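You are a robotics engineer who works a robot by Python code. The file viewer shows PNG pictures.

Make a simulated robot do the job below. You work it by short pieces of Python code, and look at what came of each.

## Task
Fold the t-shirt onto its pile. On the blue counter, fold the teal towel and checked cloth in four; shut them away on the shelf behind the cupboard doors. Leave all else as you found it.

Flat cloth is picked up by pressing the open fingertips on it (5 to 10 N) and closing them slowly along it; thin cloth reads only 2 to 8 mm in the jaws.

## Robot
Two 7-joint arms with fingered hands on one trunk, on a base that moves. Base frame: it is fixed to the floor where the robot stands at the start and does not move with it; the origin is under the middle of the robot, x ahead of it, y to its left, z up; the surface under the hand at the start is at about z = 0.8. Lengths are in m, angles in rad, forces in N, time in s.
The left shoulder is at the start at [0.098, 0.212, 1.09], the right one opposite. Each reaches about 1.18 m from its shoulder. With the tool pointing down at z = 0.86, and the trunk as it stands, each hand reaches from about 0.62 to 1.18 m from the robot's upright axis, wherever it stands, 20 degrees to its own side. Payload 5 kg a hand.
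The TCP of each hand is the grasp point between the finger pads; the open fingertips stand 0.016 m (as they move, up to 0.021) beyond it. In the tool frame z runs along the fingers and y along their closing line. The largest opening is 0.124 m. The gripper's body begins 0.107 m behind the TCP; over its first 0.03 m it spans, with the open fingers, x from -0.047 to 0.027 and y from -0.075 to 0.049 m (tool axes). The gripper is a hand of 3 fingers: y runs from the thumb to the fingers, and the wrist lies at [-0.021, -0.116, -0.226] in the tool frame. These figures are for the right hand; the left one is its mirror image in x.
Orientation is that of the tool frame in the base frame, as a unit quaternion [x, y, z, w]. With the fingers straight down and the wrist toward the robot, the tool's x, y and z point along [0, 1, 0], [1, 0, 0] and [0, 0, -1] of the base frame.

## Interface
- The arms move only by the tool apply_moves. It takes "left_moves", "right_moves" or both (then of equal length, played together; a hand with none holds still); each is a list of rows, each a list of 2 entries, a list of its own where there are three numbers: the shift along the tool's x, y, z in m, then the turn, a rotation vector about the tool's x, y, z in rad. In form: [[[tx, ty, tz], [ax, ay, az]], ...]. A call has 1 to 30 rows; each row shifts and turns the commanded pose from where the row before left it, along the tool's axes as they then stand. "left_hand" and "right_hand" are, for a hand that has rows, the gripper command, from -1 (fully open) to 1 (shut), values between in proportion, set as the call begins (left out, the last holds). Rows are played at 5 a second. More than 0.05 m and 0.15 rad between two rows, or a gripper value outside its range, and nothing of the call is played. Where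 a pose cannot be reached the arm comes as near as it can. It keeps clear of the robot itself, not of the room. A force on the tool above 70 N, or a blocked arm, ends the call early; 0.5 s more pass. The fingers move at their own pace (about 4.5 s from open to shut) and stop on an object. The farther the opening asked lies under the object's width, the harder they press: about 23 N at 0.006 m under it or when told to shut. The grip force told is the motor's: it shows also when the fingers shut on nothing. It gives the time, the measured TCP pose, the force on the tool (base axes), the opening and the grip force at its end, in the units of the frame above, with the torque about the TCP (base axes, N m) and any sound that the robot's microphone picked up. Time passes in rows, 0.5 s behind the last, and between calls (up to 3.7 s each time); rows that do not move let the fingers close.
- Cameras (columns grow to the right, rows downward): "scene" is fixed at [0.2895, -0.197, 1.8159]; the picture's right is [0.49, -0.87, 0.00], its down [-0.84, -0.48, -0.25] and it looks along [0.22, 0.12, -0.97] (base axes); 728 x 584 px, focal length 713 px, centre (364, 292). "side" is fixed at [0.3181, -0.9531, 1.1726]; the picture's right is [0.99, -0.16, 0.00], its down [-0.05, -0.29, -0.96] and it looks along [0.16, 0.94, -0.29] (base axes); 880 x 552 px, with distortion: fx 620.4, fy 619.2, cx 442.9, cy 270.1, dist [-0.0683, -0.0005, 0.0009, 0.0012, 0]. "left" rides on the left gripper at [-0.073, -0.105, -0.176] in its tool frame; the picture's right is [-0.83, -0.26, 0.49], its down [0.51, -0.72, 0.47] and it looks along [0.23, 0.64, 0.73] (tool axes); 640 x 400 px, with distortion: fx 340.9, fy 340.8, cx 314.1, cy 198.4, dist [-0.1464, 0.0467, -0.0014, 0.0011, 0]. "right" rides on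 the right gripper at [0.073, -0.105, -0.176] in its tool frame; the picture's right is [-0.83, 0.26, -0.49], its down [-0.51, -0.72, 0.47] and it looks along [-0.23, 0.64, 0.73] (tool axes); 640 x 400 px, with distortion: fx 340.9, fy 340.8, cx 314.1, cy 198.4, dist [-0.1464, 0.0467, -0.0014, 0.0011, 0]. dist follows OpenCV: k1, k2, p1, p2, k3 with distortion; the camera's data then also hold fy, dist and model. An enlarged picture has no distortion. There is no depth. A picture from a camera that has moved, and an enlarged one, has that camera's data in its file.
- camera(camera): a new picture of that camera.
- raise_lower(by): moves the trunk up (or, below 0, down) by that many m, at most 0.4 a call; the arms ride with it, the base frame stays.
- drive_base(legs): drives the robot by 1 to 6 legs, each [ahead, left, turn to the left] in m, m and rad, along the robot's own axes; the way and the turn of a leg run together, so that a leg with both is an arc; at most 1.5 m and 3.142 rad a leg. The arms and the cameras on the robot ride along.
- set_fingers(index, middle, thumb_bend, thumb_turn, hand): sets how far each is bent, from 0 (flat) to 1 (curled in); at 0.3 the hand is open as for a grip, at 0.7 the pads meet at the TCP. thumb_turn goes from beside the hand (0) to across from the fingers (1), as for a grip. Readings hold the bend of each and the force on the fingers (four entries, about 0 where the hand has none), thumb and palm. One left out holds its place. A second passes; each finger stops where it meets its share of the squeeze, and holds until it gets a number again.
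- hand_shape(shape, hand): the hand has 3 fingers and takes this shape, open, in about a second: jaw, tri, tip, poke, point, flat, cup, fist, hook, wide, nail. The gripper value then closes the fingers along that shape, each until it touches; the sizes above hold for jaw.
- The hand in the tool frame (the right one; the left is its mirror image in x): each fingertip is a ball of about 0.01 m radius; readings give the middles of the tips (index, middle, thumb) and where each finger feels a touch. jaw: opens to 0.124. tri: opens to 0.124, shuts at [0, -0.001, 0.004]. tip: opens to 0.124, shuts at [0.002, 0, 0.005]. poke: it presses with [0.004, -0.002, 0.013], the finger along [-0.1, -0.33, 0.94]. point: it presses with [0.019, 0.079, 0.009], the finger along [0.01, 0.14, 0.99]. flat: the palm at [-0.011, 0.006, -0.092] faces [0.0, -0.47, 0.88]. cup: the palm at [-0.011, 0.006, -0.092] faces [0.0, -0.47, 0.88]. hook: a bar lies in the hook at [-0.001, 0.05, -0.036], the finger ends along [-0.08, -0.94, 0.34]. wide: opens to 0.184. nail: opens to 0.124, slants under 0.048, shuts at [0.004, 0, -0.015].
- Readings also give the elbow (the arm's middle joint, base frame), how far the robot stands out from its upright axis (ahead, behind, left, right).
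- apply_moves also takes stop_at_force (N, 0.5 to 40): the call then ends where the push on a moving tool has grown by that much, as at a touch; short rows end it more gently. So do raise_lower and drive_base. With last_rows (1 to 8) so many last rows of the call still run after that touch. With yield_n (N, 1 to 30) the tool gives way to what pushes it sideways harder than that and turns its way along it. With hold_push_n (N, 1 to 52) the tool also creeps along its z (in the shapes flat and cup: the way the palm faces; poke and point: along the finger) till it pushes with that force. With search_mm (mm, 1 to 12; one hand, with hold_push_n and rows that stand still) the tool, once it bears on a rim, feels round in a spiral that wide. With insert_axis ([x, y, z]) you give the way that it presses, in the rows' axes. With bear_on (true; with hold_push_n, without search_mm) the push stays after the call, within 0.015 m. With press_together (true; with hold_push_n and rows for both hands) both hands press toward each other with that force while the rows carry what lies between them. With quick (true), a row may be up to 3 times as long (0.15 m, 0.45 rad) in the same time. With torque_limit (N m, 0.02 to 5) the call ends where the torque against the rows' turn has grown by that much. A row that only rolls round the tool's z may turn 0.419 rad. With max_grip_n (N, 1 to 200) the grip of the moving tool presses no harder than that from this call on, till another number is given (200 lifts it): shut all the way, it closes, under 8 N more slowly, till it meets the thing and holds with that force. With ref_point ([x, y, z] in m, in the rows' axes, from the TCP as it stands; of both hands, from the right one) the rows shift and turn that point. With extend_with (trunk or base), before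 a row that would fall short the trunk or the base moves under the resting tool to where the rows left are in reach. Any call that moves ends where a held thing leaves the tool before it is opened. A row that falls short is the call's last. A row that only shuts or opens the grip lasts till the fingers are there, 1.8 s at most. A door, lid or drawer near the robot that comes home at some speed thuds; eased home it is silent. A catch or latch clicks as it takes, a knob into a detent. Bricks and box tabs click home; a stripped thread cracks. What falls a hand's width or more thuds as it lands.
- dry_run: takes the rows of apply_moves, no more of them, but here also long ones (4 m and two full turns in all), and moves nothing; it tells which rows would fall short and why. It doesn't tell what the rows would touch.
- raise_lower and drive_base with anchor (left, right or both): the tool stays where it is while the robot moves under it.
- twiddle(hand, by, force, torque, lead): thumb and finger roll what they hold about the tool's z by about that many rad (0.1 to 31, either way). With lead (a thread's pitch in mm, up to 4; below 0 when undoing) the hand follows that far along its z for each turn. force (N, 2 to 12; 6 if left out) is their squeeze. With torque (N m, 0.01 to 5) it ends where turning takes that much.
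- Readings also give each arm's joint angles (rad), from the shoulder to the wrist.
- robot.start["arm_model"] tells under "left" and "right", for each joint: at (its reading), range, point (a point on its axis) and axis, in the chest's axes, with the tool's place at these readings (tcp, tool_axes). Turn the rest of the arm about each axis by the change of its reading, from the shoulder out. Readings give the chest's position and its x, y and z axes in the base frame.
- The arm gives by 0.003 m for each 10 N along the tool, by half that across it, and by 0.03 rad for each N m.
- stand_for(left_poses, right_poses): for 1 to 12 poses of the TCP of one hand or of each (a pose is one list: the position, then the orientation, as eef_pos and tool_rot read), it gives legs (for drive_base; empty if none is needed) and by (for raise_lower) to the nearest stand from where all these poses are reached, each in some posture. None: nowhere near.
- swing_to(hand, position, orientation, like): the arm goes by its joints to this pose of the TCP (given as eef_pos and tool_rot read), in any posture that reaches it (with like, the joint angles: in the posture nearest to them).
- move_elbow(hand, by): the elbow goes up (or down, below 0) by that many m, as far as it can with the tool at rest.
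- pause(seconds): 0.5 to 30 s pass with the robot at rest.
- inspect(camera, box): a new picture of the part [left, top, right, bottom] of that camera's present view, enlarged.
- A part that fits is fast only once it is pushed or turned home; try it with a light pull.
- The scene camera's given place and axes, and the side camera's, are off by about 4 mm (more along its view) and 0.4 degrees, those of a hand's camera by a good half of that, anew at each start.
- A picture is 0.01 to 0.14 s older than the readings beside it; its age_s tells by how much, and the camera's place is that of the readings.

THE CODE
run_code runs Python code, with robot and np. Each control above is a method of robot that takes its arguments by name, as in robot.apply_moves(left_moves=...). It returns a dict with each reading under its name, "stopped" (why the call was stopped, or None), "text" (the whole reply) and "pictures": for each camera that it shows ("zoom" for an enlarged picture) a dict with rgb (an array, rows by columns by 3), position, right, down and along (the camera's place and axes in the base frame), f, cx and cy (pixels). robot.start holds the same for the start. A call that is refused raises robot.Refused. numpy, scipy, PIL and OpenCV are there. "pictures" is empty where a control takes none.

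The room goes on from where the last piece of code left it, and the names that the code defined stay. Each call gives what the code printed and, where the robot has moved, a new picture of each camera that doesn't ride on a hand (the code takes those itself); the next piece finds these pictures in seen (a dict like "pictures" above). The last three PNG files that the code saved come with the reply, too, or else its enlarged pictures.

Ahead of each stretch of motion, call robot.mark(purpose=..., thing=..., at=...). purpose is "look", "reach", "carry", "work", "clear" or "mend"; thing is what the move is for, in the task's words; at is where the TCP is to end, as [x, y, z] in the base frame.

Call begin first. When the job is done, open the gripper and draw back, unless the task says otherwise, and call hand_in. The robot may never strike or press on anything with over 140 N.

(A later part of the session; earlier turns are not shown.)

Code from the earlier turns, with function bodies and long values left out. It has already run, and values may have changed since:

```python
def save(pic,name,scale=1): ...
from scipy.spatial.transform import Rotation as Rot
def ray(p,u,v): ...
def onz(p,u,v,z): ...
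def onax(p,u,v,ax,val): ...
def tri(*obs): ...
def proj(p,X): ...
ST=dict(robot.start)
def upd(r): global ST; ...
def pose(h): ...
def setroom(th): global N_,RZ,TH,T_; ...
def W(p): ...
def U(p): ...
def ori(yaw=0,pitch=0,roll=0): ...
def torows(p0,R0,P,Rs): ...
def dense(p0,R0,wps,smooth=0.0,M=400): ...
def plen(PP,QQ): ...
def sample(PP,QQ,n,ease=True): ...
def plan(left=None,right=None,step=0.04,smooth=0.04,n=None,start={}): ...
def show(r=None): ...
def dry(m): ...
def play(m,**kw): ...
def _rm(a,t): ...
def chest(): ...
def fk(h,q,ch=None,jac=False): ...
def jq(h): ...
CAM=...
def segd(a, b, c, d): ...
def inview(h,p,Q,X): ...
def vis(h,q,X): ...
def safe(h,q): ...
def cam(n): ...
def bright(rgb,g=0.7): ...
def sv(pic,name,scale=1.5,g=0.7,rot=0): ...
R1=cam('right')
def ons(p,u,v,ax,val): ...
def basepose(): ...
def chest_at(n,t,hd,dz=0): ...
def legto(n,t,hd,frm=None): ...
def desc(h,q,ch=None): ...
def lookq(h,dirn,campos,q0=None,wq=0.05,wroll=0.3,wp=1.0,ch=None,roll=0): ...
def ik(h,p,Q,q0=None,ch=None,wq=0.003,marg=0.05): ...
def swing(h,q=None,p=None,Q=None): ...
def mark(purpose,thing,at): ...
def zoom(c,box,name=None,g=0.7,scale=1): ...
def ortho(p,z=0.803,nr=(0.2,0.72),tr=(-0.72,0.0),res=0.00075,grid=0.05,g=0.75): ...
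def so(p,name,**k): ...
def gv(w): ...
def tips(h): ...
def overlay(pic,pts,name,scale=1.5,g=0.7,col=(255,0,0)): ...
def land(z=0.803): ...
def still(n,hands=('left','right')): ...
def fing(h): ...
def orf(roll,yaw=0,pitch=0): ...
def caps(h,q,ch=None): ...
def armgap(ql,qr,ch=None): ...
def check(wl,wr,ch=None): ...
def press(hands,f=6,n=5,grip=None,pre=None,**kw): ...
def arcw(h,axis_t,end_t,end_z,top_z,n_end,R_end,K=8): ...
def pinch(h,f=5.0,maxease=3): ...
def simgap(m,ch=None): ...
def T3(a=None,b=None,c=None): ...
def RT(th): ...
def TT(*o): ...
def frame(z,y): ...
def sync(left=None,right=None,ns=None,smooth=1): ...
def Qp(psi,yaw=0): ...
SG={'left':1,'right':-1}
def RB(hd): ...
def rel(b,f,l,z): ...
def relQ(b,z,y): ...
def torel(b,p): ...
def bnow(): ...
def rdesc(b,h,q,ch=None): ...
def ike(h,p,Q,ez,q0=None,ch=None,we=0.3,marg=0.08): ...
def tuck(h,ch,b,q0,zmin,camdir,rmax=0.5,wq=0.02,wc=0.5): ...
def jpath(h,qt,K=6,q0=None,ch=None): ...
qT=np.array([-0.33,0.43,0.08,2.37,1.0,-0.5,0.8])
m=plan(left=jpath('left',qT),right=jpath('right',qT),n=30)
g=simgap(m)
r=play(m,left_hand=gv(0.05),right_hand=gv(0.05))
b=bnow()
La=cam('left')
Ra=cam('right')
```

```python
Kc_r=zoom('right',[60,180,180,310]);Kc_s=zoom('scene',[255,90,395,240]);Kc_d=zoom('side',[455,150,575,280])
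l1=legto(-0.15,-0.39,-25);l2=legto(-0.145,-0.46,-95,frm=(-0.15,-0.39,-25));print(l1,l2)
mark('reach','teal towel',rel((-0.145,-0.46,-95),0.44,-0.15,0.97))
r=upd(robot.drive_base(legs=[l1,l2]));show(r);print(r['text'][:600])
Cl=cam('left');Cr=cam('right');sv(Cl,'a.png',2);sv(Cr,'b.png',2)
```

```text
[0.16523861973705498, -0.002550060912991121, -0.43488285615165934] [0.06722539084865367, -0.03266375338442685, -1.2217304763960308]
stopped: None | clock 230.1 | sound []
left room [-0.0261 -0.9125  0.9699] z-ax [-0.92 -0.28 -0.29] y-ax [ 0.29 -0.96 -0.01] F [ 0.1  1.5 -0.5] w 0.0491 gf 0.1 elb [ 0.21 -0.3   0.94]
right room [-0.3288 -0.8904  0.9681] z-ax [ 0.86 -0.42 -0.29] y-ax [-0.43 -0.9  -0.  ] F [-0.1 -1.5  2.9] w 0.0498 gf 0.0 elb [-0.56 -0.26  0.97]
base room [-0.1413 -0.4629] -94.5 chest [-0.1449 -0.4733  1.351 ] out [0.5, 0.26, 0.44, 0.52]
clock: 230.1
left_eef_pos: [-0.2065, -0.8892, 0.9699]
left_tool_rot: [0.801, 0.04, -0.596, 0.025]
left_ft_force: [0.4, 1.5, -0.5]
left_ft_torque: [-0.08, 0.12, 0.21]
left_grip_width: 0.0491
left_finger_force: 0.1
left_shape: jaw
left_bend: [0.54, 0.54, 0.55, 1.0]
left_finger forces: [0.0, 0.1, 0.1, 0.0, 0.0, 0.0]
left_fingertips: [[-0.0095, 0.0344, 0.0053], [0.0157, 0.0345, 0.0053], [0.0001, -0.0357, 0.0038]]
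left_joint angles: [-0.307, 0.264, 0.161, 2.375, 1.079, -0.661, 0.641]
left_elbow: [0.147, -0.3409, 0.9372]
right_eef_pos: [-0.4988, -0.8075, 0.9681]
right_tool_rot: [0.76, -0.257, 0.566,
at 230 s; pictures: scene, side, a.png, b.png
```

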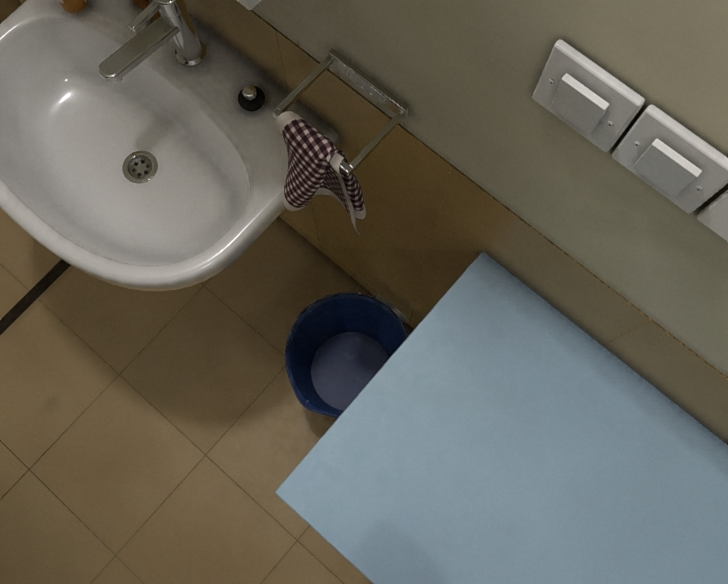

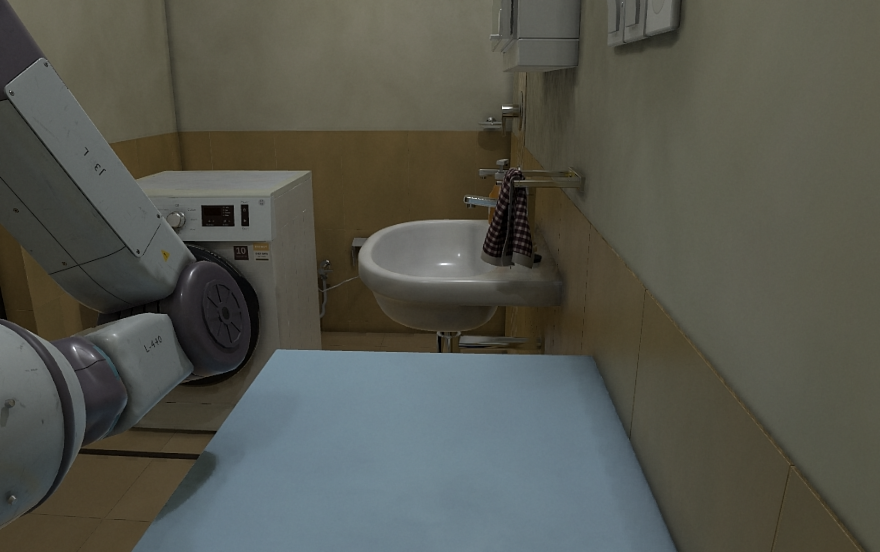

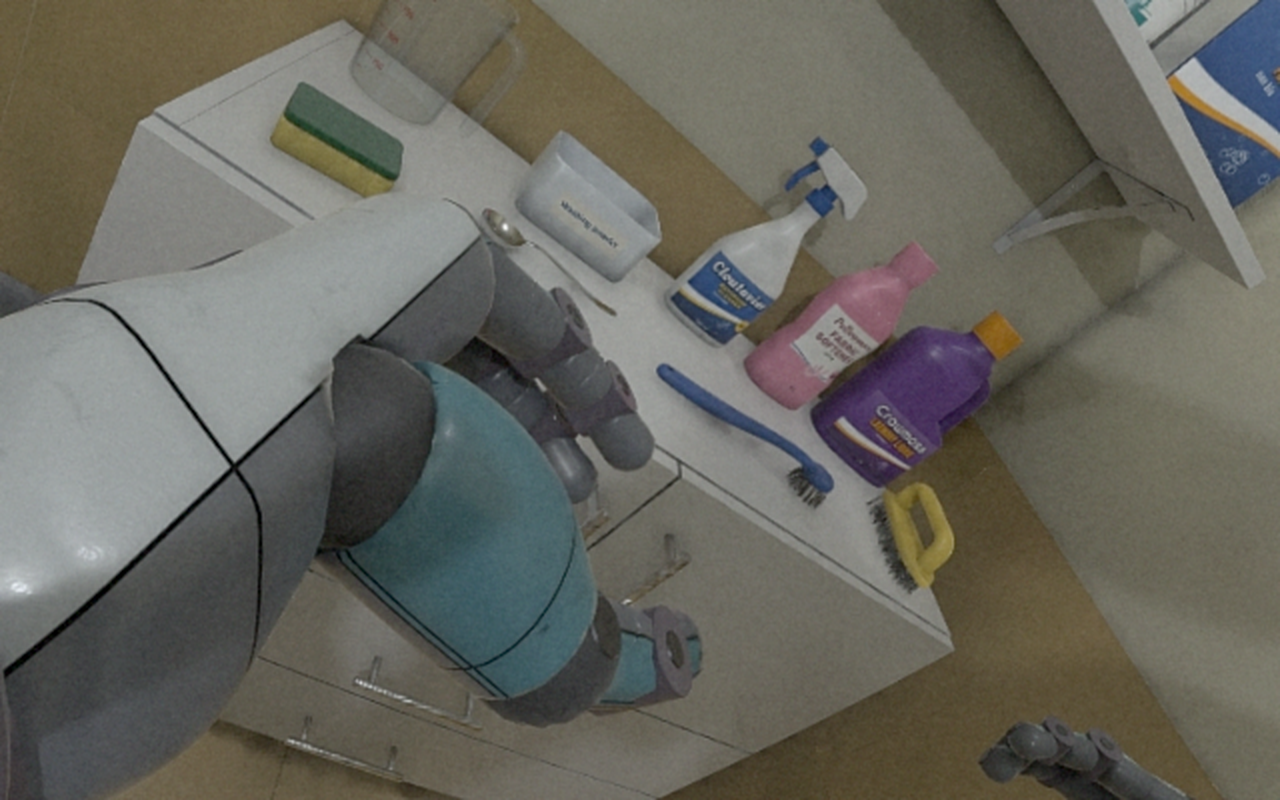

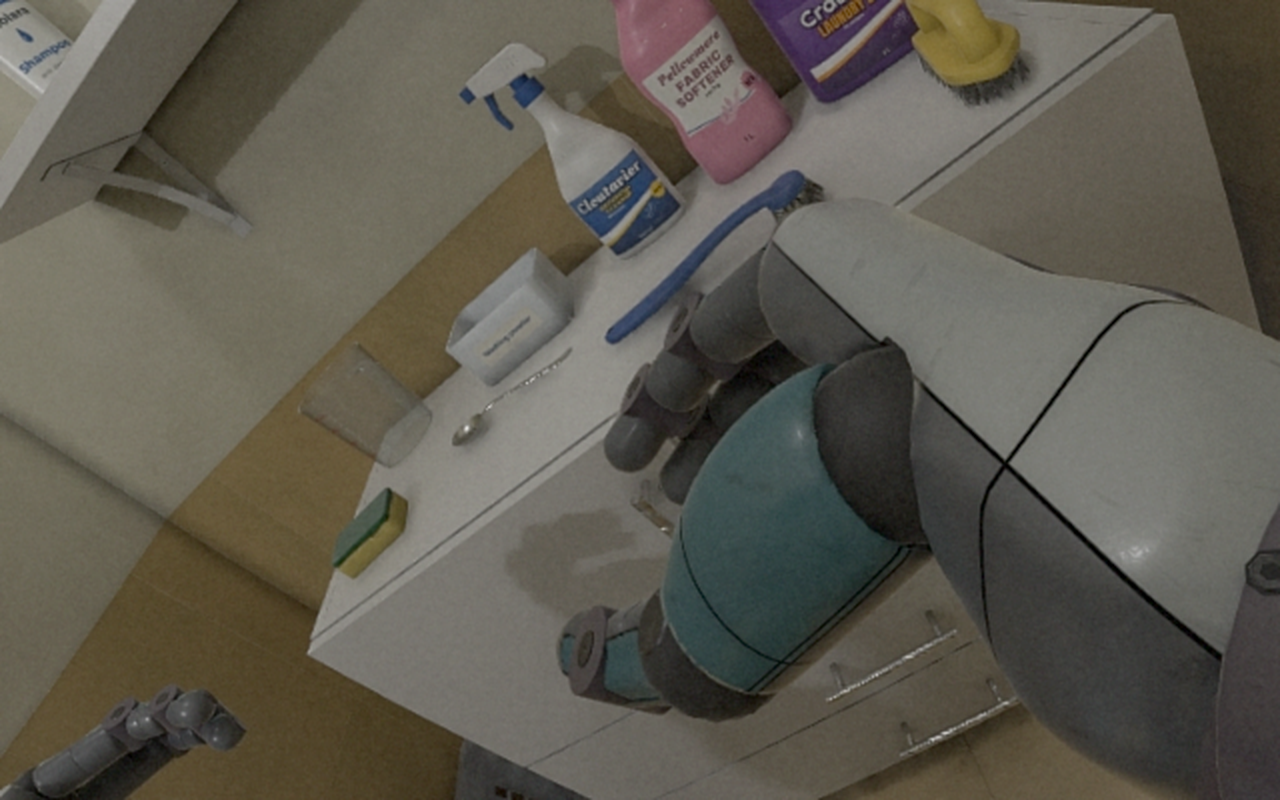

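```python
def T2(a,b_): 
    x,e=TT((Cl,a[0]/2,a[1]/2),(Cr,b_[0]/2,b_[1]/2));return x.round(3),np.round(e,4)
print('front top left',T2((139,123),(309,654)))
print('front top right',T2((953,650),(1172,16)))
print('drawer1 handle L',T2((355,681),(828,700)))
print('drawer2 handle L',T2((288,742),(901,757)))
print('sponge',T2((302,83),(387,489)))
Chl=zoom('left',[270,215,370,315],'a.png',scale=1.5);Chr=zoom('right',[290,215,370,295],'b.png',scale=1.5)
for t in(-1.245,-1.26):
  for nm,(u,v) in dict(seamtop=(680,478),doorbotR=(752,752),postR=(670,540)).items(): print(nm,ons(Cl,u/2,v/2,1,t).round(3))
  print('doorbotL',ons(Cr,527/2,767/2,1,t).round(3))
```

```text
front top left (array([ 0.248, -1.229,  0.816]), array([0.009, 0.009]))
front top right (array([-0.745, -1.218,  0.805]), array([0.0047, 0.0047]))
drawer1 handle L (array([-0.155, -1.18 ,  0.369]), array([0.0081, 0.0081]))
drawer2 handle L (array([-0.155, -1.176,  0.17 ]), array([0.0088, 0.0088]))
sponge (array([ 0.224, -1.522,  0.792]), array([0.0162, 0.0162]))
seamtop [-0.271 -1.245  0.788]
doorbotR [-0.79  -1.245  0.416]
postR [-0.326 -1.245  0.715]
doorbotL [ 0.26  -1.245  0.466]
seamtop [-0.283 -1.26   0.778]
doorbotR [-0.817 -1.26   0.394]
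postR [-0.339 -1.26   0.703]
doorbotL [ 0.279 -1.26   0.447]
at 230 s; pictures: a.png, b.png
```

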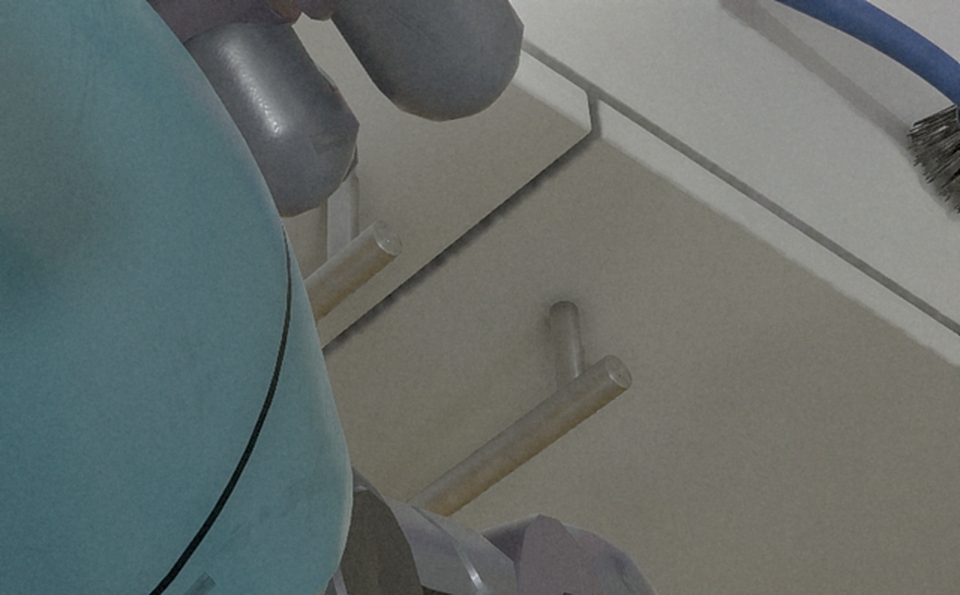

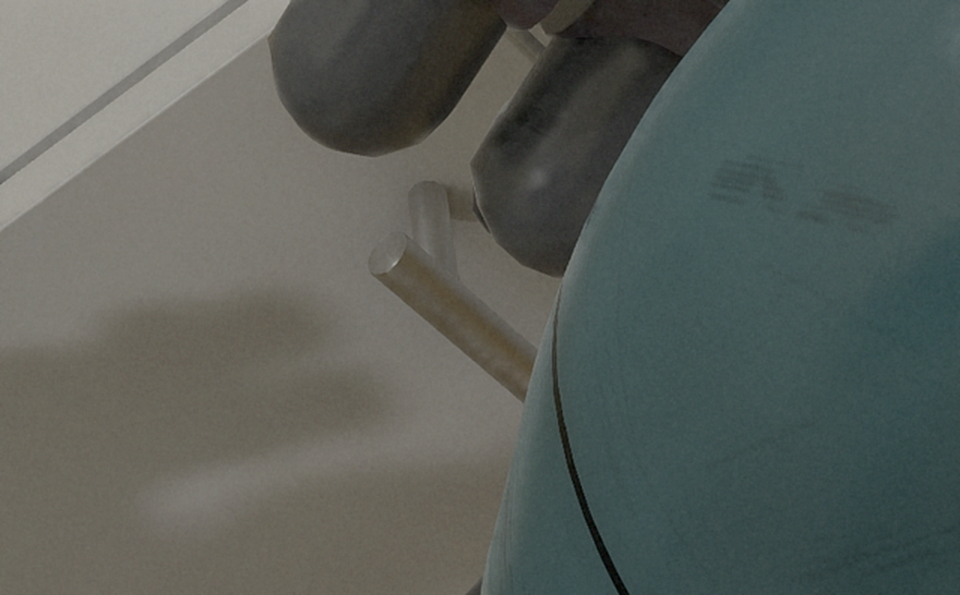

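```python
print(TT((Chl,385/1.5,238/1.5),(Chr,388/1.5,253/1.5)))
l1=legto(-0.125,-0.51,-180);print(l1)
mark('reach','teal towel',rel((-0.125,-0.51,-180),0.44,-0.15,0.97))
r=upd(robot.drive_base(legs=[l1]));show(r)
Tl=cam('left');Tr=cam('right');sv(Tl,'a.png',2);sv(Tr,'b.png',2)
```

```text
(array([-0.1981, -1.1788,  0.7697]), [0.0068, 0.0068])
[0.02194411807751429, 0.05020866715379653, -1.49214319674287]
stopped: None | clock 234.2 | sound []
left room [-0.5653 -0.6681  0.97  ] z-ax [-0.36  0.89 -0.29] y-ax [-0.93 -0.38 -0.01] F [ 1.7 -0.3 -0.5] w 0.0491 gf 0.1 elb [ 0.06 -0.85  0.94]
right room [-0.5721 -0.3647  0.9678] z-ax [-0.33 -0.9  -0.29] y-ax [-0.94  0.35 -0.  ] F [-1.5 -0.   2.6] w 0.0498 gf 0.0 elb [ 0.04 -0.08  0.97]
base room [-0.1282 -0.5078] 181.0 chest [-0.1397 -0.5085  1.3511] out [0.5, 0.26, 0.44, 0.52]
at 234 s; pictures: scene, side, a.png, b.png
```

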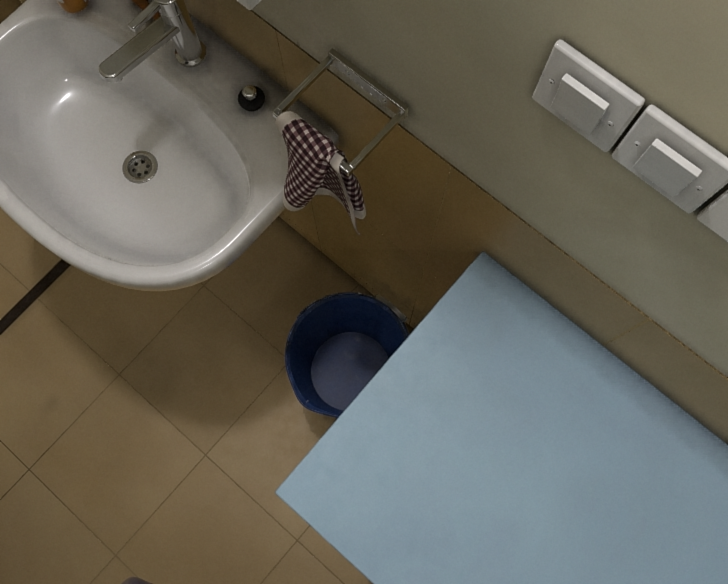

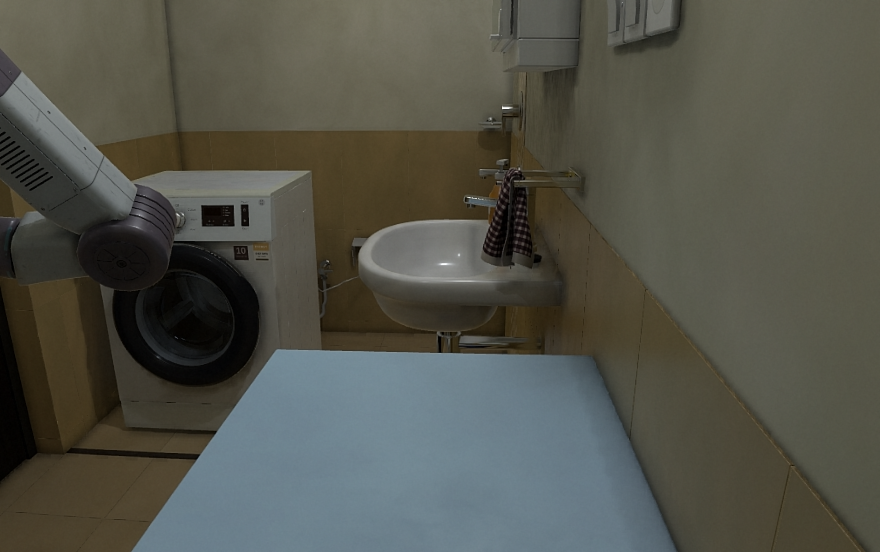

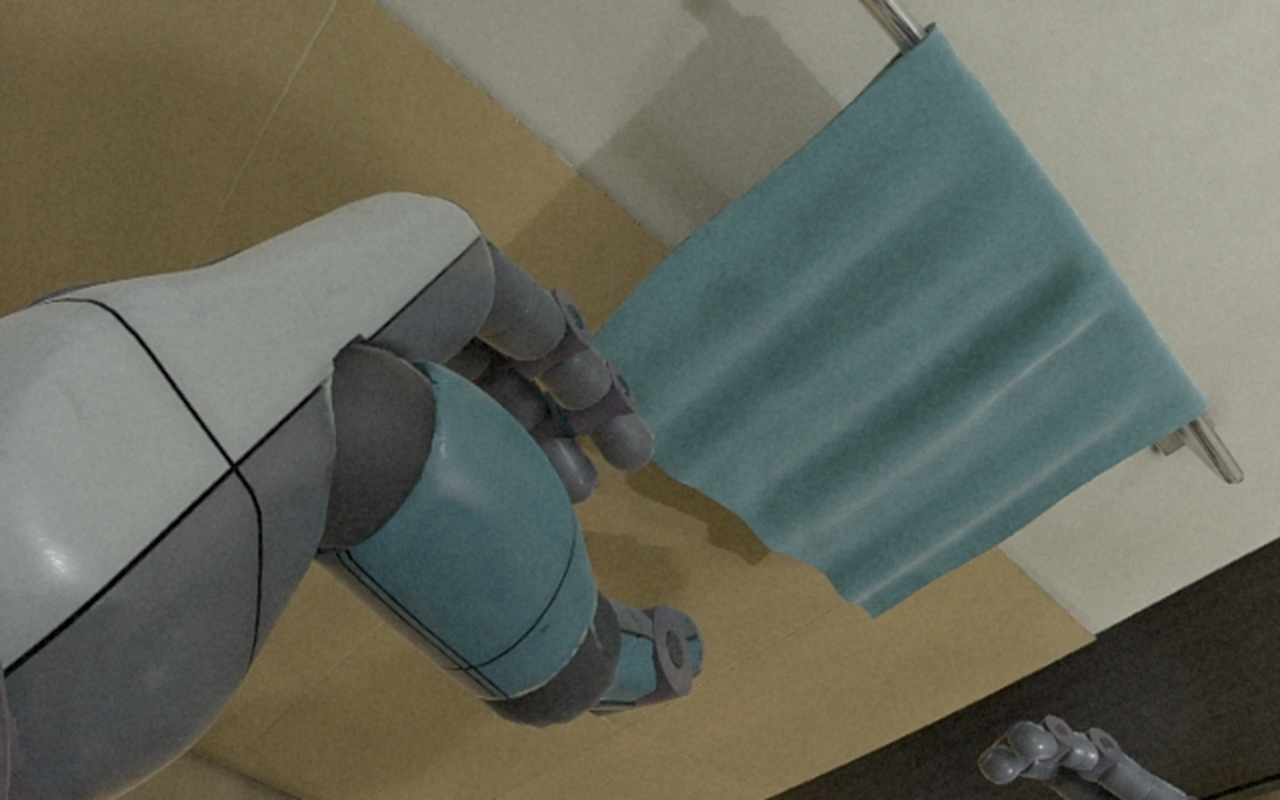

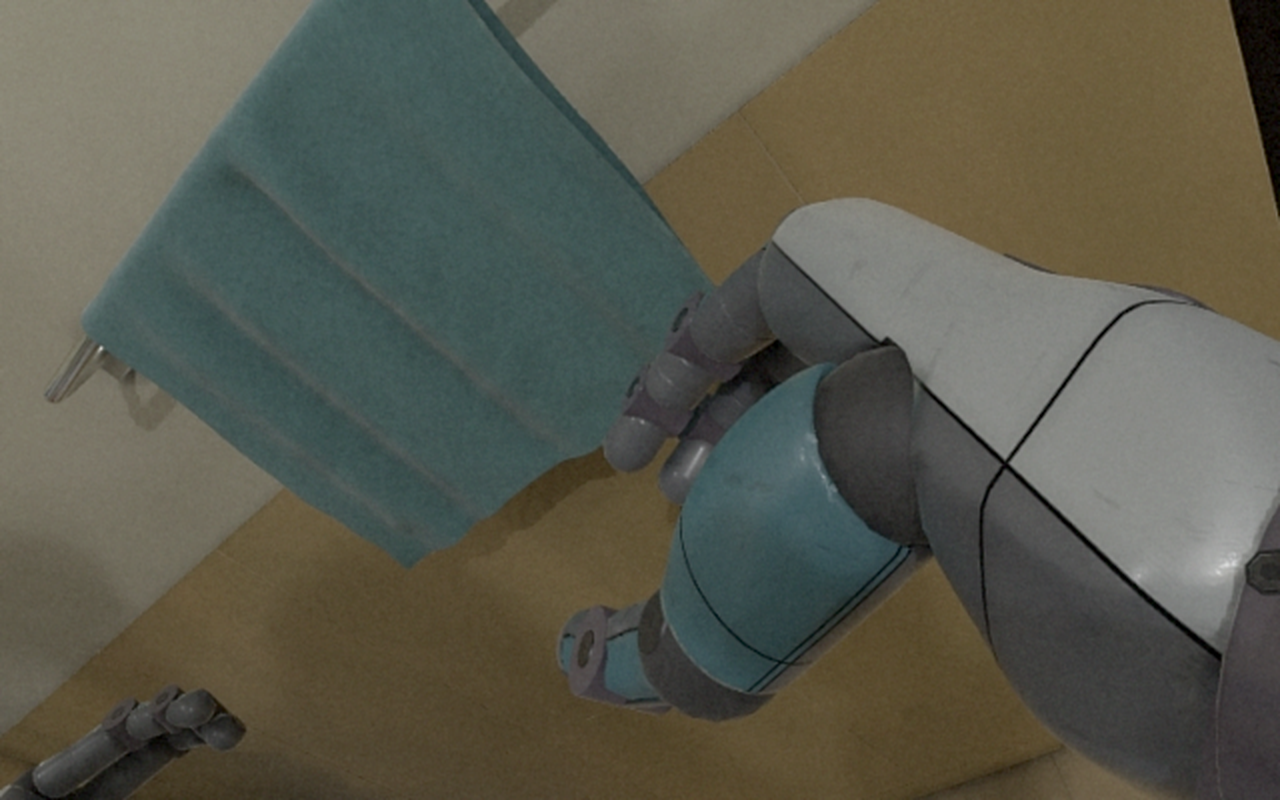

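```python
def T3(*o):
    x,e=TT(*[(p,u/2,v/2) for p,u,v in o]);return x.round(4),np.round(e,4)
print('top L (t-)',T3((Tl,934,24),(Tr,84,325)))
print('top R (t+)',T3((Tl,1204,406),(R1,77,150)))
print('bot R (t+)',T3((Tl,874,618),(R1,235,274)))
print('bot L (t-)',T3((Tr,410,568),(R1,103,436)))
print('bar end t+',T3((Tl,1238,480),(R1,135,98)))
print('pleat',T3((Tl,1090,262),(Tr,222,160)))
print(U(Tl['position']),U(Tr['position']))
Zl=zoom('left',[280,0,480,200],'a.png',scale=2);Zr=zoom('right',[210,0,380,170],'b.png',scale=2)
```

```text
top L (t-) (array([-0.7754, -0.647 ,  1.1681]), array([0.0021, 0.0021]))
top R (t+) (array([-0.7434, -0.3534,  1.1516]), array([0.0039, 0.0039]))
bot R (t+) (array([-0.7361, -0.3592,  0.8876]), array([0.007, 0.007]))
bot L (t-) (array([-0.7911, -0.6889,  0.8604]), array([0.0177, 0.0177]))
bar end t+ (array([-0.7505, -0.2595,  1.1436]), array([0.0048, 0.0048]))
pleat (array([-0.7689, -0.4809,  1.1566]), array([0.0024, 0.0024]))
[-0.4131 -0.7648  1.0922] [-0.4237 -0.2623  1.0886]
at 234 s; pictures: a.png, b.png
```

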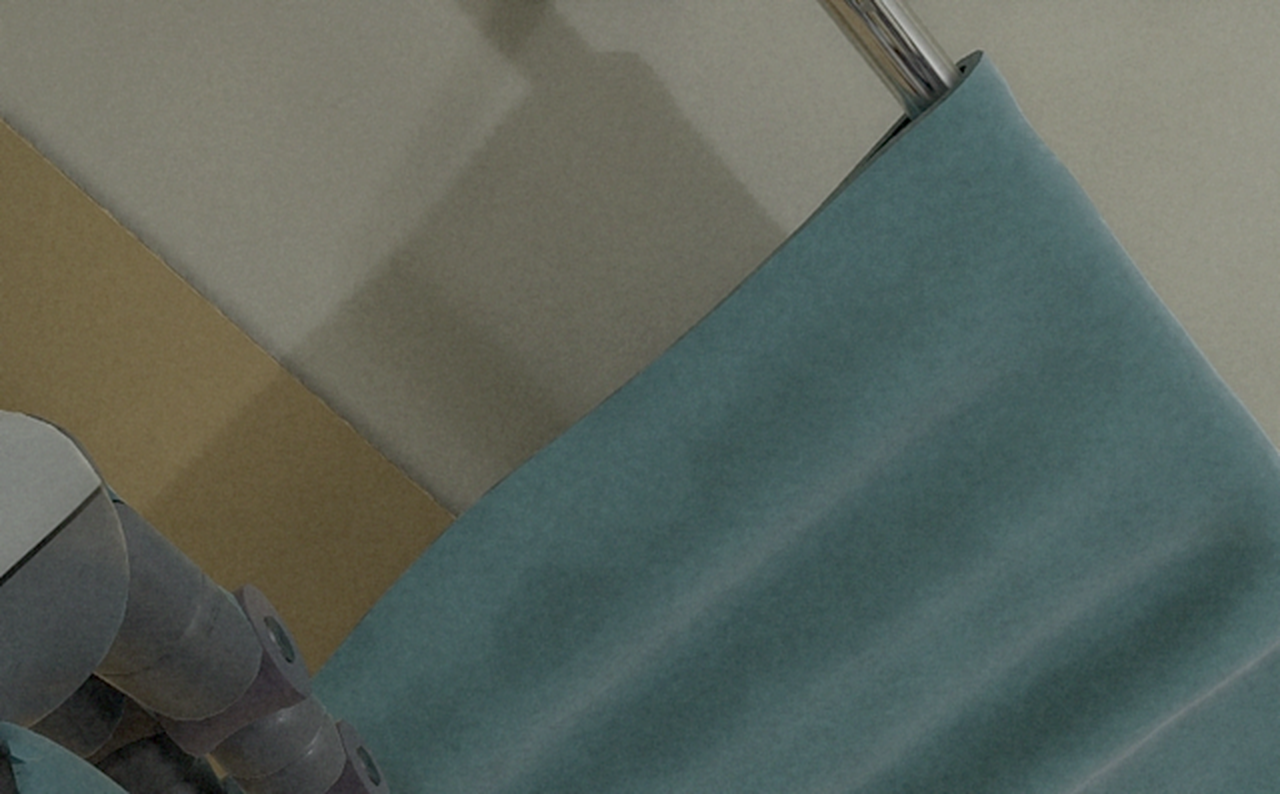

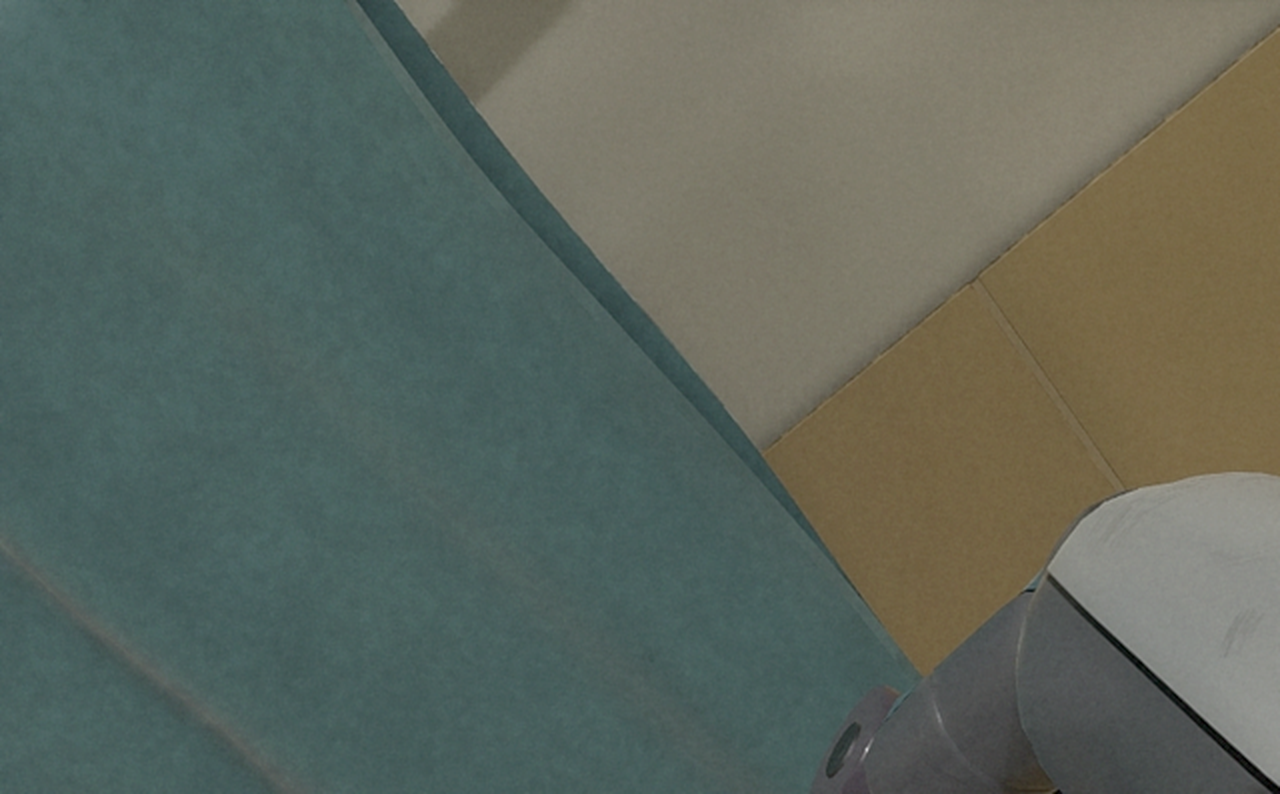

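```python
print(ons(Zr,860/2,595/2,0,-0.775), ons(Tl,874/2,618/2,0,-0.765), ons(Tr,410/2,568/2,0,-0.765), ons(Tl,1204/2,406/2,0,-0.77))
def vcam(h,p,Q):
    ref=Tl if h=='left' else Tr
    d=dict(ref);Qm=Q.as_matrix();d['position']=p+Qm@CAM[h]['p'];d['right']=Qm@CAM[h]['r'];d['down']=Qm@CAM[h]['d'];d['along']=Qm@CAM[h]['a'];return d
b=bnow();B180=(b[0],b[1],180)
def Qs(h,z,y=(1,0,0),bb=None): return relQ(bb or B180,(z[0],-SG[h]*z[1],z[2]),(y[0],-SG[h]*y[1],y[2]))
for z in((0.2,0.93,0.3),(0.1,0.95,0.2)):
  for off,nn in((0.08,-0.72),(0.08,-0.75),(0.10,-0.74)):
    p=W([nn,-0.655-off,0.90]);Q=Qs('left',z);v=vcam('left',p,Q)
    print(z,off,nn,U(v['position']).round(2),proj(v,W(np.array([[-0.77,-0.655,0.88],[-0.78,-0.655,0.93],[-0.78,-0.655,1.0]])))[0].round().tolist())
q,e=ik('left',p,Q);rdesc(b,'left',q);print(e)
for nm,(u,v) in dict(tile=(975/2,280/2)).items(): print([ons(Zr,u,v,0,n).round(3) for n in(-0.80,-0.83,-0.86)])
print('wall via tile line L',[ons(Zl,455/2,515/2,0,n).round(3) for n in(-0.80,-0.83,-0.86)])
print('plate',T3((Tl,1167,441),(R1,118,85)))
```

```text
[-0.775  -0.3325  0.9554] [-0.765  -0.3281  0.8783] [-0.765  -0.6468  0.8954] [-0.77   -0.3234  1.1599]
(0.2, 0.93, 0.3) 0.08 -0.72 [-0.58 -0.9   0.92] [[305.0, 286.0], [356.0, 261.0], [429.0, 238.0]]
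(0.2, 0.93, 0.3) 0.08 -0.75 [-0.61 -0.9   0.92] [[310.0, 314.0], [364.0, 288.0], [443.0, 263.0]]
(0.2, 0.93, 0.3) 0.1 -0.74 [-0.6  -0.92  0.92] [[314.0, 316.0], [365.0, 291.0], [438.0, 268.0]]
(0.1, 0.95, 0.2) 0.08 -0.72 [-0.6  -0.91  0.94] [[310.0, 275.0], [358.0, 246.0], [430.0, 216.0]]
(0.1, 0.95, 0.2) 0.08 -0.75 [-0.63 -0.91  0.94] [[317.0, 304.0], [368.0, 273.0], [445.0, 241.0]]
(0.1, 0.95, 0.2) 0.1 -0.74 [-0.62 -0.93  0.94] [[322.0, 304.0], [370.0, 274.0], [441.0, 245.0]]
  left q [ 0.26  0.12  0.35  1.51  1.85 -1.19  0.08] tcp [0.62 0.24 0.9 ] elb [0.07 0.28 0.87] r0.29 wr [0.48 0.44 0.84] r0.65 cam [ 0.7  -0.71 -0.09]
9.347522670199883e-05
[array([-0.8  , -0.268,  0.991]), array([-0.83 , -0.268,  0.983]), array([-0.86 , -0.269,  0.975])]
wall via tile line L [array([-0.8  , -0.655,  0.986]), array([-0.83 , -0.646,  0.978]), array([-0.86 , -0.638,  0.969])]
plate (array([-0.8174, -0.2566,  1.136 ]), array([0.0031, 0.0031]))
at 234 s; pictures: none, as the robot has not moved
```

```python
zg=(0.2,0.93,0.3)
m=plan(left=[(W([-0.74,-0.735,0.91]),Qs('left',zg))],right=[(W([-0.74,-0.238,0.90]),Qs('right',zg))],step=0.03)
g=simgap(m);print(g[0]);[rdesc(b,h,g[2][h]) for h in SG];dry(m)
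mark('reach','teal towel',W([-0.74,-0.238,0.90]))
r=play(m,left_hand=gv(0.04),right_hand=gv(0.04));show(r)
Tl2=cam('left');Tr2=cam('right');sv(Tl2,'a.png',2);sv(Tr2,'b.png',2)
```

```text
(np.float64(0.254), 'fing', 'fing')
  left q [ 0.18  0.16  0.23  1.58  2.01 -0.96  0.06] tcp [0.62 0.22 0.91] elb [0.03 0.3  0.87] r0.30 wr [0.46 0.4  0.83] r0.61 cam [ 0.76 -0.64 -0.04]
  right q [ 0.15  0.29  0.21  1.53  2.2  -0.93 -0.02] tcp [ 0.61 -0.28  0.9 ] elb [ 0.02 -0.36  0.89] r0.36 wr [ 0.44 -0.46  0.82] r0.64 cam [ 0.78  0.62 -0.04]
every row is in reach
left fingertips at the last pose, as now bent (base frame): [[-0.907, -0.572, 0.918], [-0.905, -0.565, 0.895], [-0.835, -0.571, 0.914]]
right fingertips at the last pose, as now bent (base frame): [[-0.806, -0.075, 0.908], [-0.808, -0.082, 0.885], [-0.741, -0.103, 0.903]]
stopped: None | clock 236.8 | sound []
left room [-0.7396 -0.7354  0.9099] z-ax [-0.2   0.93  0.3 ] y-ax [-0.98 -0.19 -0.06] F [1.7 1.6 1.3] w 0.0396 gf 0.0 elb [-0.15 -0.83  0.88]
right room [-0.7391 -0.2385  0.9007] z-ax [-0.2  -0.93  0.3 ] y-ax [-0.98  0.19 -0.06] F [-4.6 -1.2  3.5] w 0.0395 gf 0.1 elb [-0.15 -0.14  0.89]
base room [-0.1282 -0.5078] 181.0 chest [-0.1393 -0.5085  1.3512] out [0.69, 0.26, 0.47, 0.54]
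at 237 s; pictures: scene, side, a.png, b.png
```

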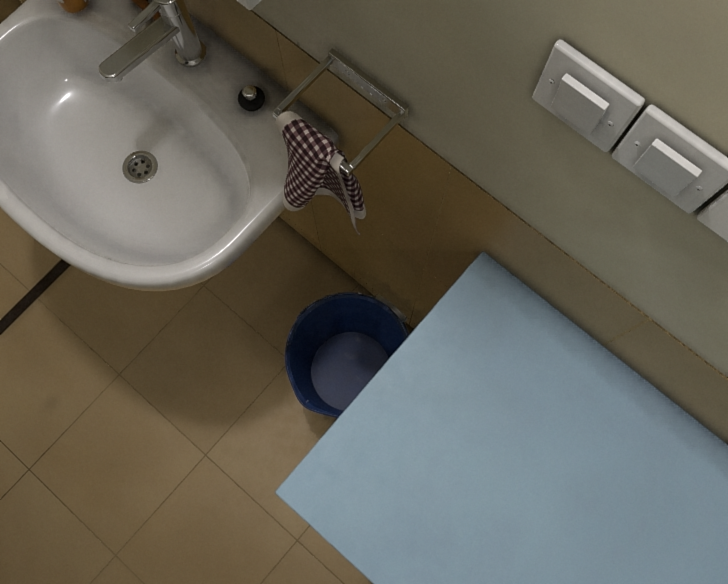

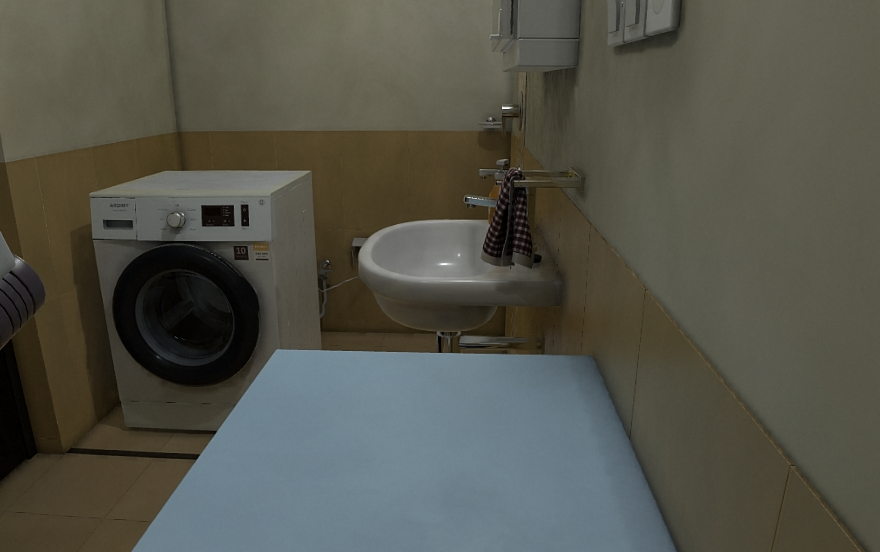

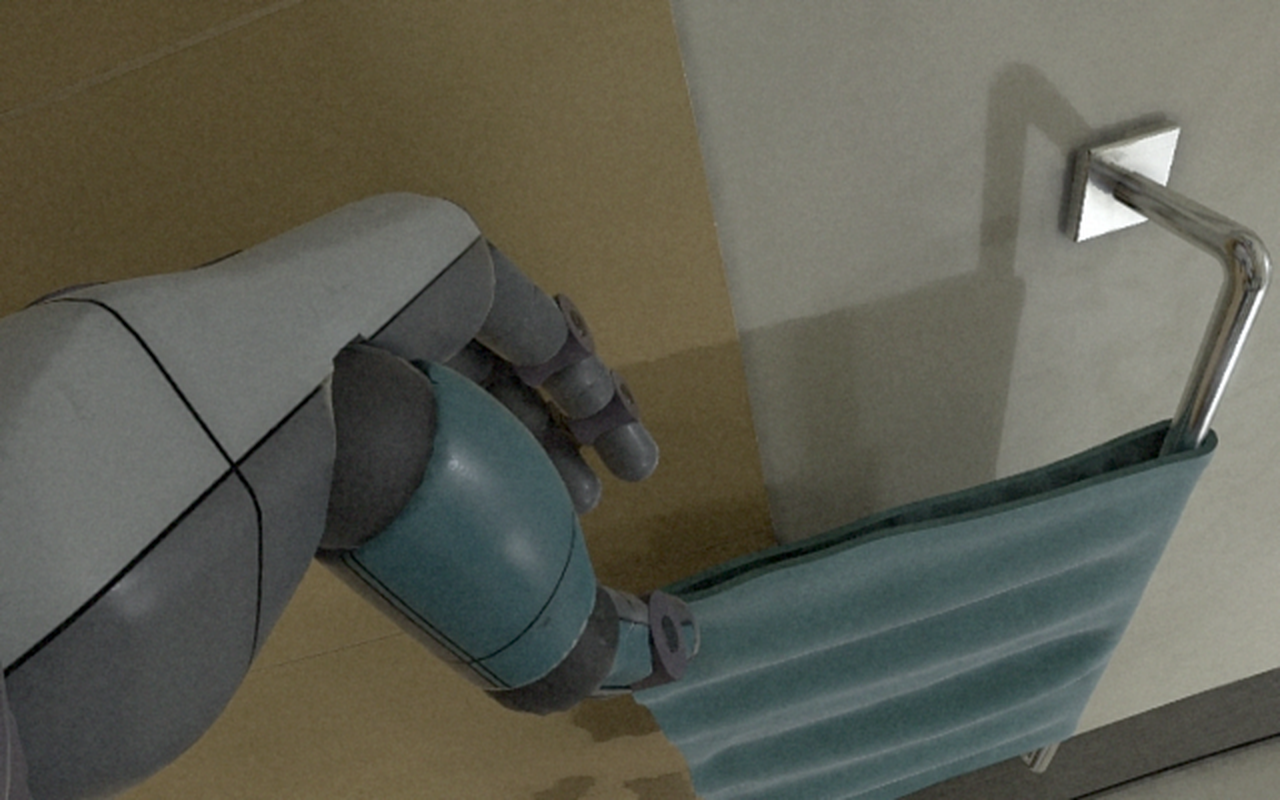

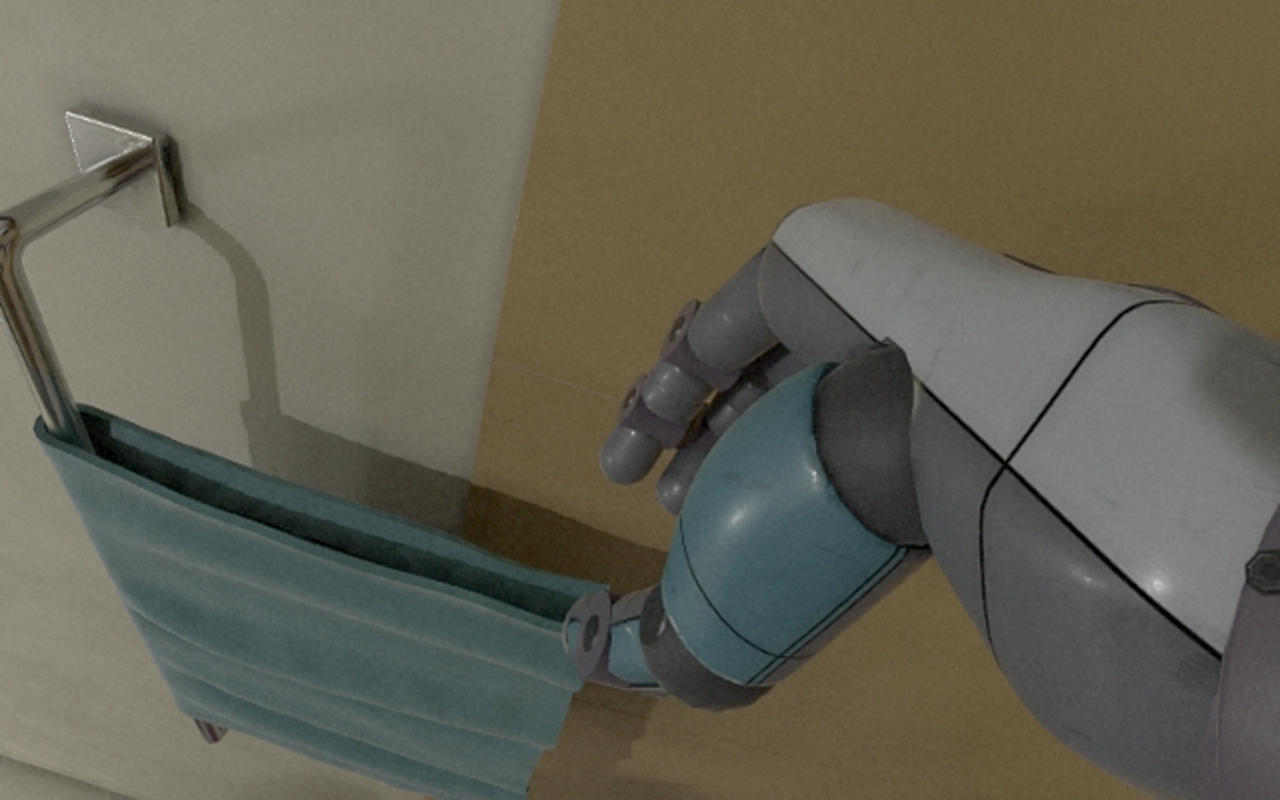

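```python
Zl=zoom('left',[270,260,390,400],'a.png',scale=1.2);Zr=zoom('right',[230,260,350,400],'b.png',scale=1.2)
print('R top',T3((Tr2,36,425),(Tl,1204,406)))
print('L top',T3((Tl2,1215,440),(Tl,934,24)),T3((Tl2,1215,440),(Tr,84,325)))
print('L bar end',T3((Tl2,1250,250),(Tr,52,400)),T3((Tl2,1250,250),(Tr2,213,738)))
print('R bar end',T3((Tr2,6,230),(Tl,1238,478)),T3((Tr2,6,230),(Tl2,1040,768)))
print('L plate',T3((Tl2,1100,165),(Tr,118,370)))
for t in(-0.32,-0.33): print('back corner R',ons(Tr2,608/2,585/2,1,t),'front edge',ons(Tr2,565/2,625/2,1,t))
Zt=zoom('left',[540,180,640,260],'c.png',scale=1.2)
```

```text
R top (array([-0.7668, -0.3254,  1.1609]), array([0.0018, 0.0018]))
L top (array([-0.7585, -0.6525,  1.1623]), array([0.0003, 0.0003])) (array([-0.7668, -0.6403,  1.1704]), array([0.0024, 0.0024]))
L bar end (array([-0.7795, -0.735 ,  1.1644]), array([0.0025, 0.0025])) (array([-0.7807, -0.7364,  1.1629]), array([0.0042, 0.0042]))
R bar end (array([-0.7765, -0.2278,  1.152 ]), array([0.0008, 0.0008])) (array([-0.7725, -0.2286,  1.1559]), array([0.0063, 0.0063]))
L plate (array([-0.8478, -0.7473,  1.1508]), array([0.0022, 0.0022]))
back corner R [-0.7782 -0.32    0.8949] front edge [-0.753  -0.32    0.9087]
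back corner R [-0.7852 -0.33    0.8938] front edge [-0.759  -0.33    0.9081]
at 237 s; pictures: a.png, b.png, c.png
```

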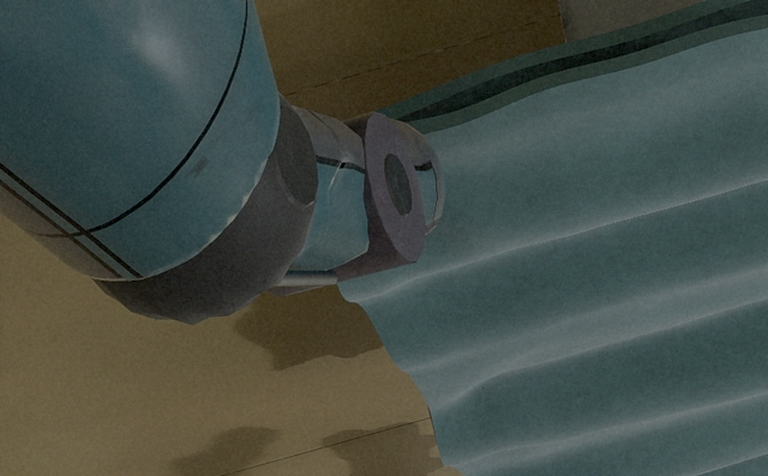

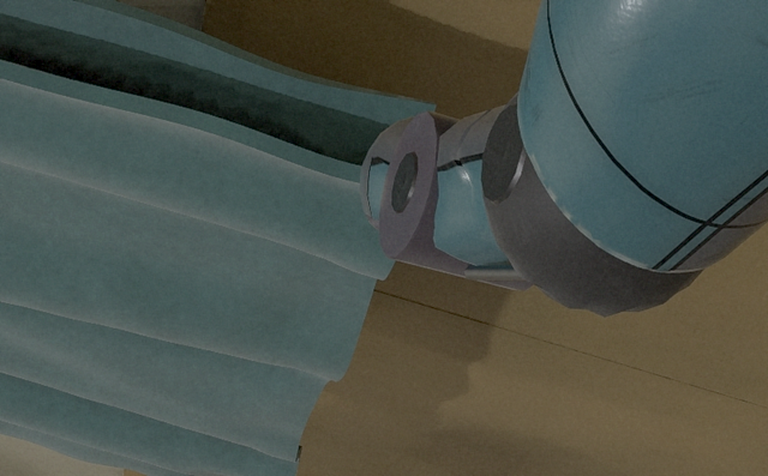

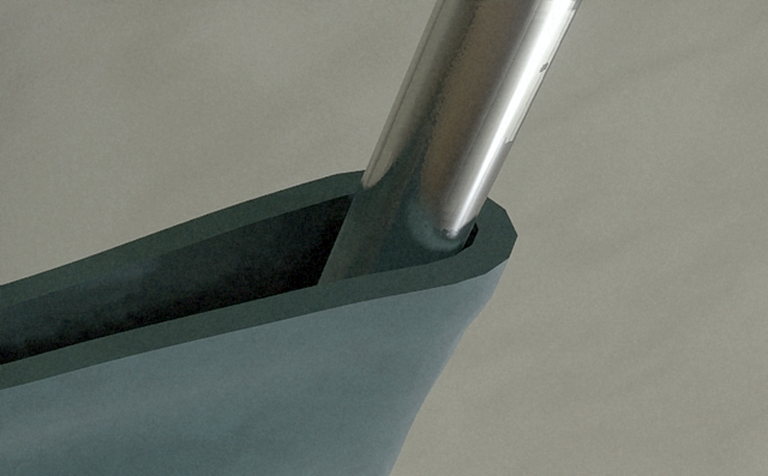

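```python
print('barR',ons(Tr2,68/2,423/2,1,-0.325),'barL',ons(Tl2,1186/2,440/2,1,-0.650))
zt=(0.15,0.755,-0.633)
QL,QR=Qs('left',zt),Qs('right',zt)
zm=(0.25,0.93,-0.15)
wl=[(W([-0.675,-0.72,1.06]),Qs('left',zm)),(W([-0.68,-0.69,1.225]),QL),(W([-0.765,-0.655,1.215]),QL)]
wr=[(W([-0.675,-0.255,1.06]),Qs('right',zm)),(W([-0.68,-0.285,1.225]),QR),(W([-0.765,-0.32,1.215]),QR)]
m=plan(left=wl,right=wr,step=0.036,smooth=0.035);print(len(m['left_moves']))
def trace(m,h):
    p,Q=pose(h);out=[]
    for t,a in m[h+'_moves']:
        p=p+Q.apply(t);Q=Q*Rot.from_rotvec(a);out.append((p,Q))
    return out
HP=np.array([[0.008,0.03,0.005],[-0.016,0.03,0.005],[0,-0.031,0.004],[0.008,0.05,-0.03],[-0.016,0.05,-0.03],[0.008,0.048,-0.06],[-0.016,0.048,-0.06],[0.015,0.035,-0.11],[-0.03,0.035,-0.11],[-0.03,-0.05,-0.11],[0,-0.05,-0.04]])
def handpts(h,p,Q): return U(p+Q.apply(HP*np.array([-SG[h],1,1])))
for h in SG:
    dm=[]
    for p,Q in trace(m,h):
        X=handpts(h,p,Q)
        d=np.hypot(X[:,0]+0.773,X[:,2]-1.152)-0.012-0.012
        dm.append((round(d.min(),3),round(X[:,0].min()-0.012+0.848,3)))
    print(h,dm)
g=simgap(m);print(g[0]);[rdesc(b,h,g[2][h]) for h in SG];dry(m)
```

```text
barR [-0.7726 -0.325   1.1515] barL [-0.7647 -0.65    1.1537]
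14
left [(np.float64(0.197), np.float64(0.06)), (np.float64(0.172), np.float64(0.071)), (np.float64(0.143), np.float64(0.085)), (np.float64(0.113), np.float64(0.099)), (np.float64(0.085), np.float64(0.112)), (np.float64(0.059), np.float64(0.118)), (np.float64(0.038), np.float64(0.118)), (np.float64(0.029), np.float64(0.116)), (np.float64(0.03), np.float64(0.114)), (np.float64(0.046), np.float64(0.113)), (np.float64(0.049), np.float64(0.097)), (np.float64(0.034), np.float64(0.066)), (np.float64(0.029), np.float64(0.04)), (np.float64(0.031), np.float64(0.026))]
right [(np.float64(0.206), np.float64(0.06)), (np.float64(0.18), np.float64(0.071)), (np.float64(0.15), np.float64(0.084)), (np.float64(0.119), np.float64(0.097)), (np.float64(0.09), np.float64(0.11)), (np.float64(0.063), np.float64(0.118)), (np.float64(0.04), np.float64(0.118)), (np.float64(0.029), np.float64(0.116)), (np.float64(0.03), np.float64(0.114)), (np.float64(0.046), np.float64(0.113)), (np.float64(0.05), np.float64(0.098)), (np.float64(0.034), np.float64(0.067)), (np.float64(0.029), np.float64(0.04)), (np.float64(0.031), np.float64(0.026))]
(np.float64(0.275), 'fing', 'fing')
  left q [ 0.75  0.72 -0.2   2.22  1.01 -1.22  1.13] tcp [0.64 0.14 1.21] elb [0.23 0.52 1.04] r0.57 wr [0.49 0.31 1.33] r0.58 cam [ 0.74 -0.34 -0.58]
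  right q [ 0.7   1.01 -0.23  2.21  1.15 -0.98  1.17] tcp [ 0.63 -0.2   1.21] elb [ 0.17 -0.61  1.13] r0.64 wr [ 0.48 -0.37  1.33] r0.61 cam [ 0.75  0.32 -0.58]
every row is in reach
left fingertips at the last pose, as now bent (base frame): [[-0.909, -0.479, 1.221], [-0.912, -0.494, 1.203], [-0.85, -0.49, 1.21]]
right fingertips at the last pose, as now bent (base frame): [[-0.845, -0.159, 1.221], [-0.843, -0.145, 1.203], [-0.786, -0.173, 1.209]]
at 237 s; pictures: scene, side
```

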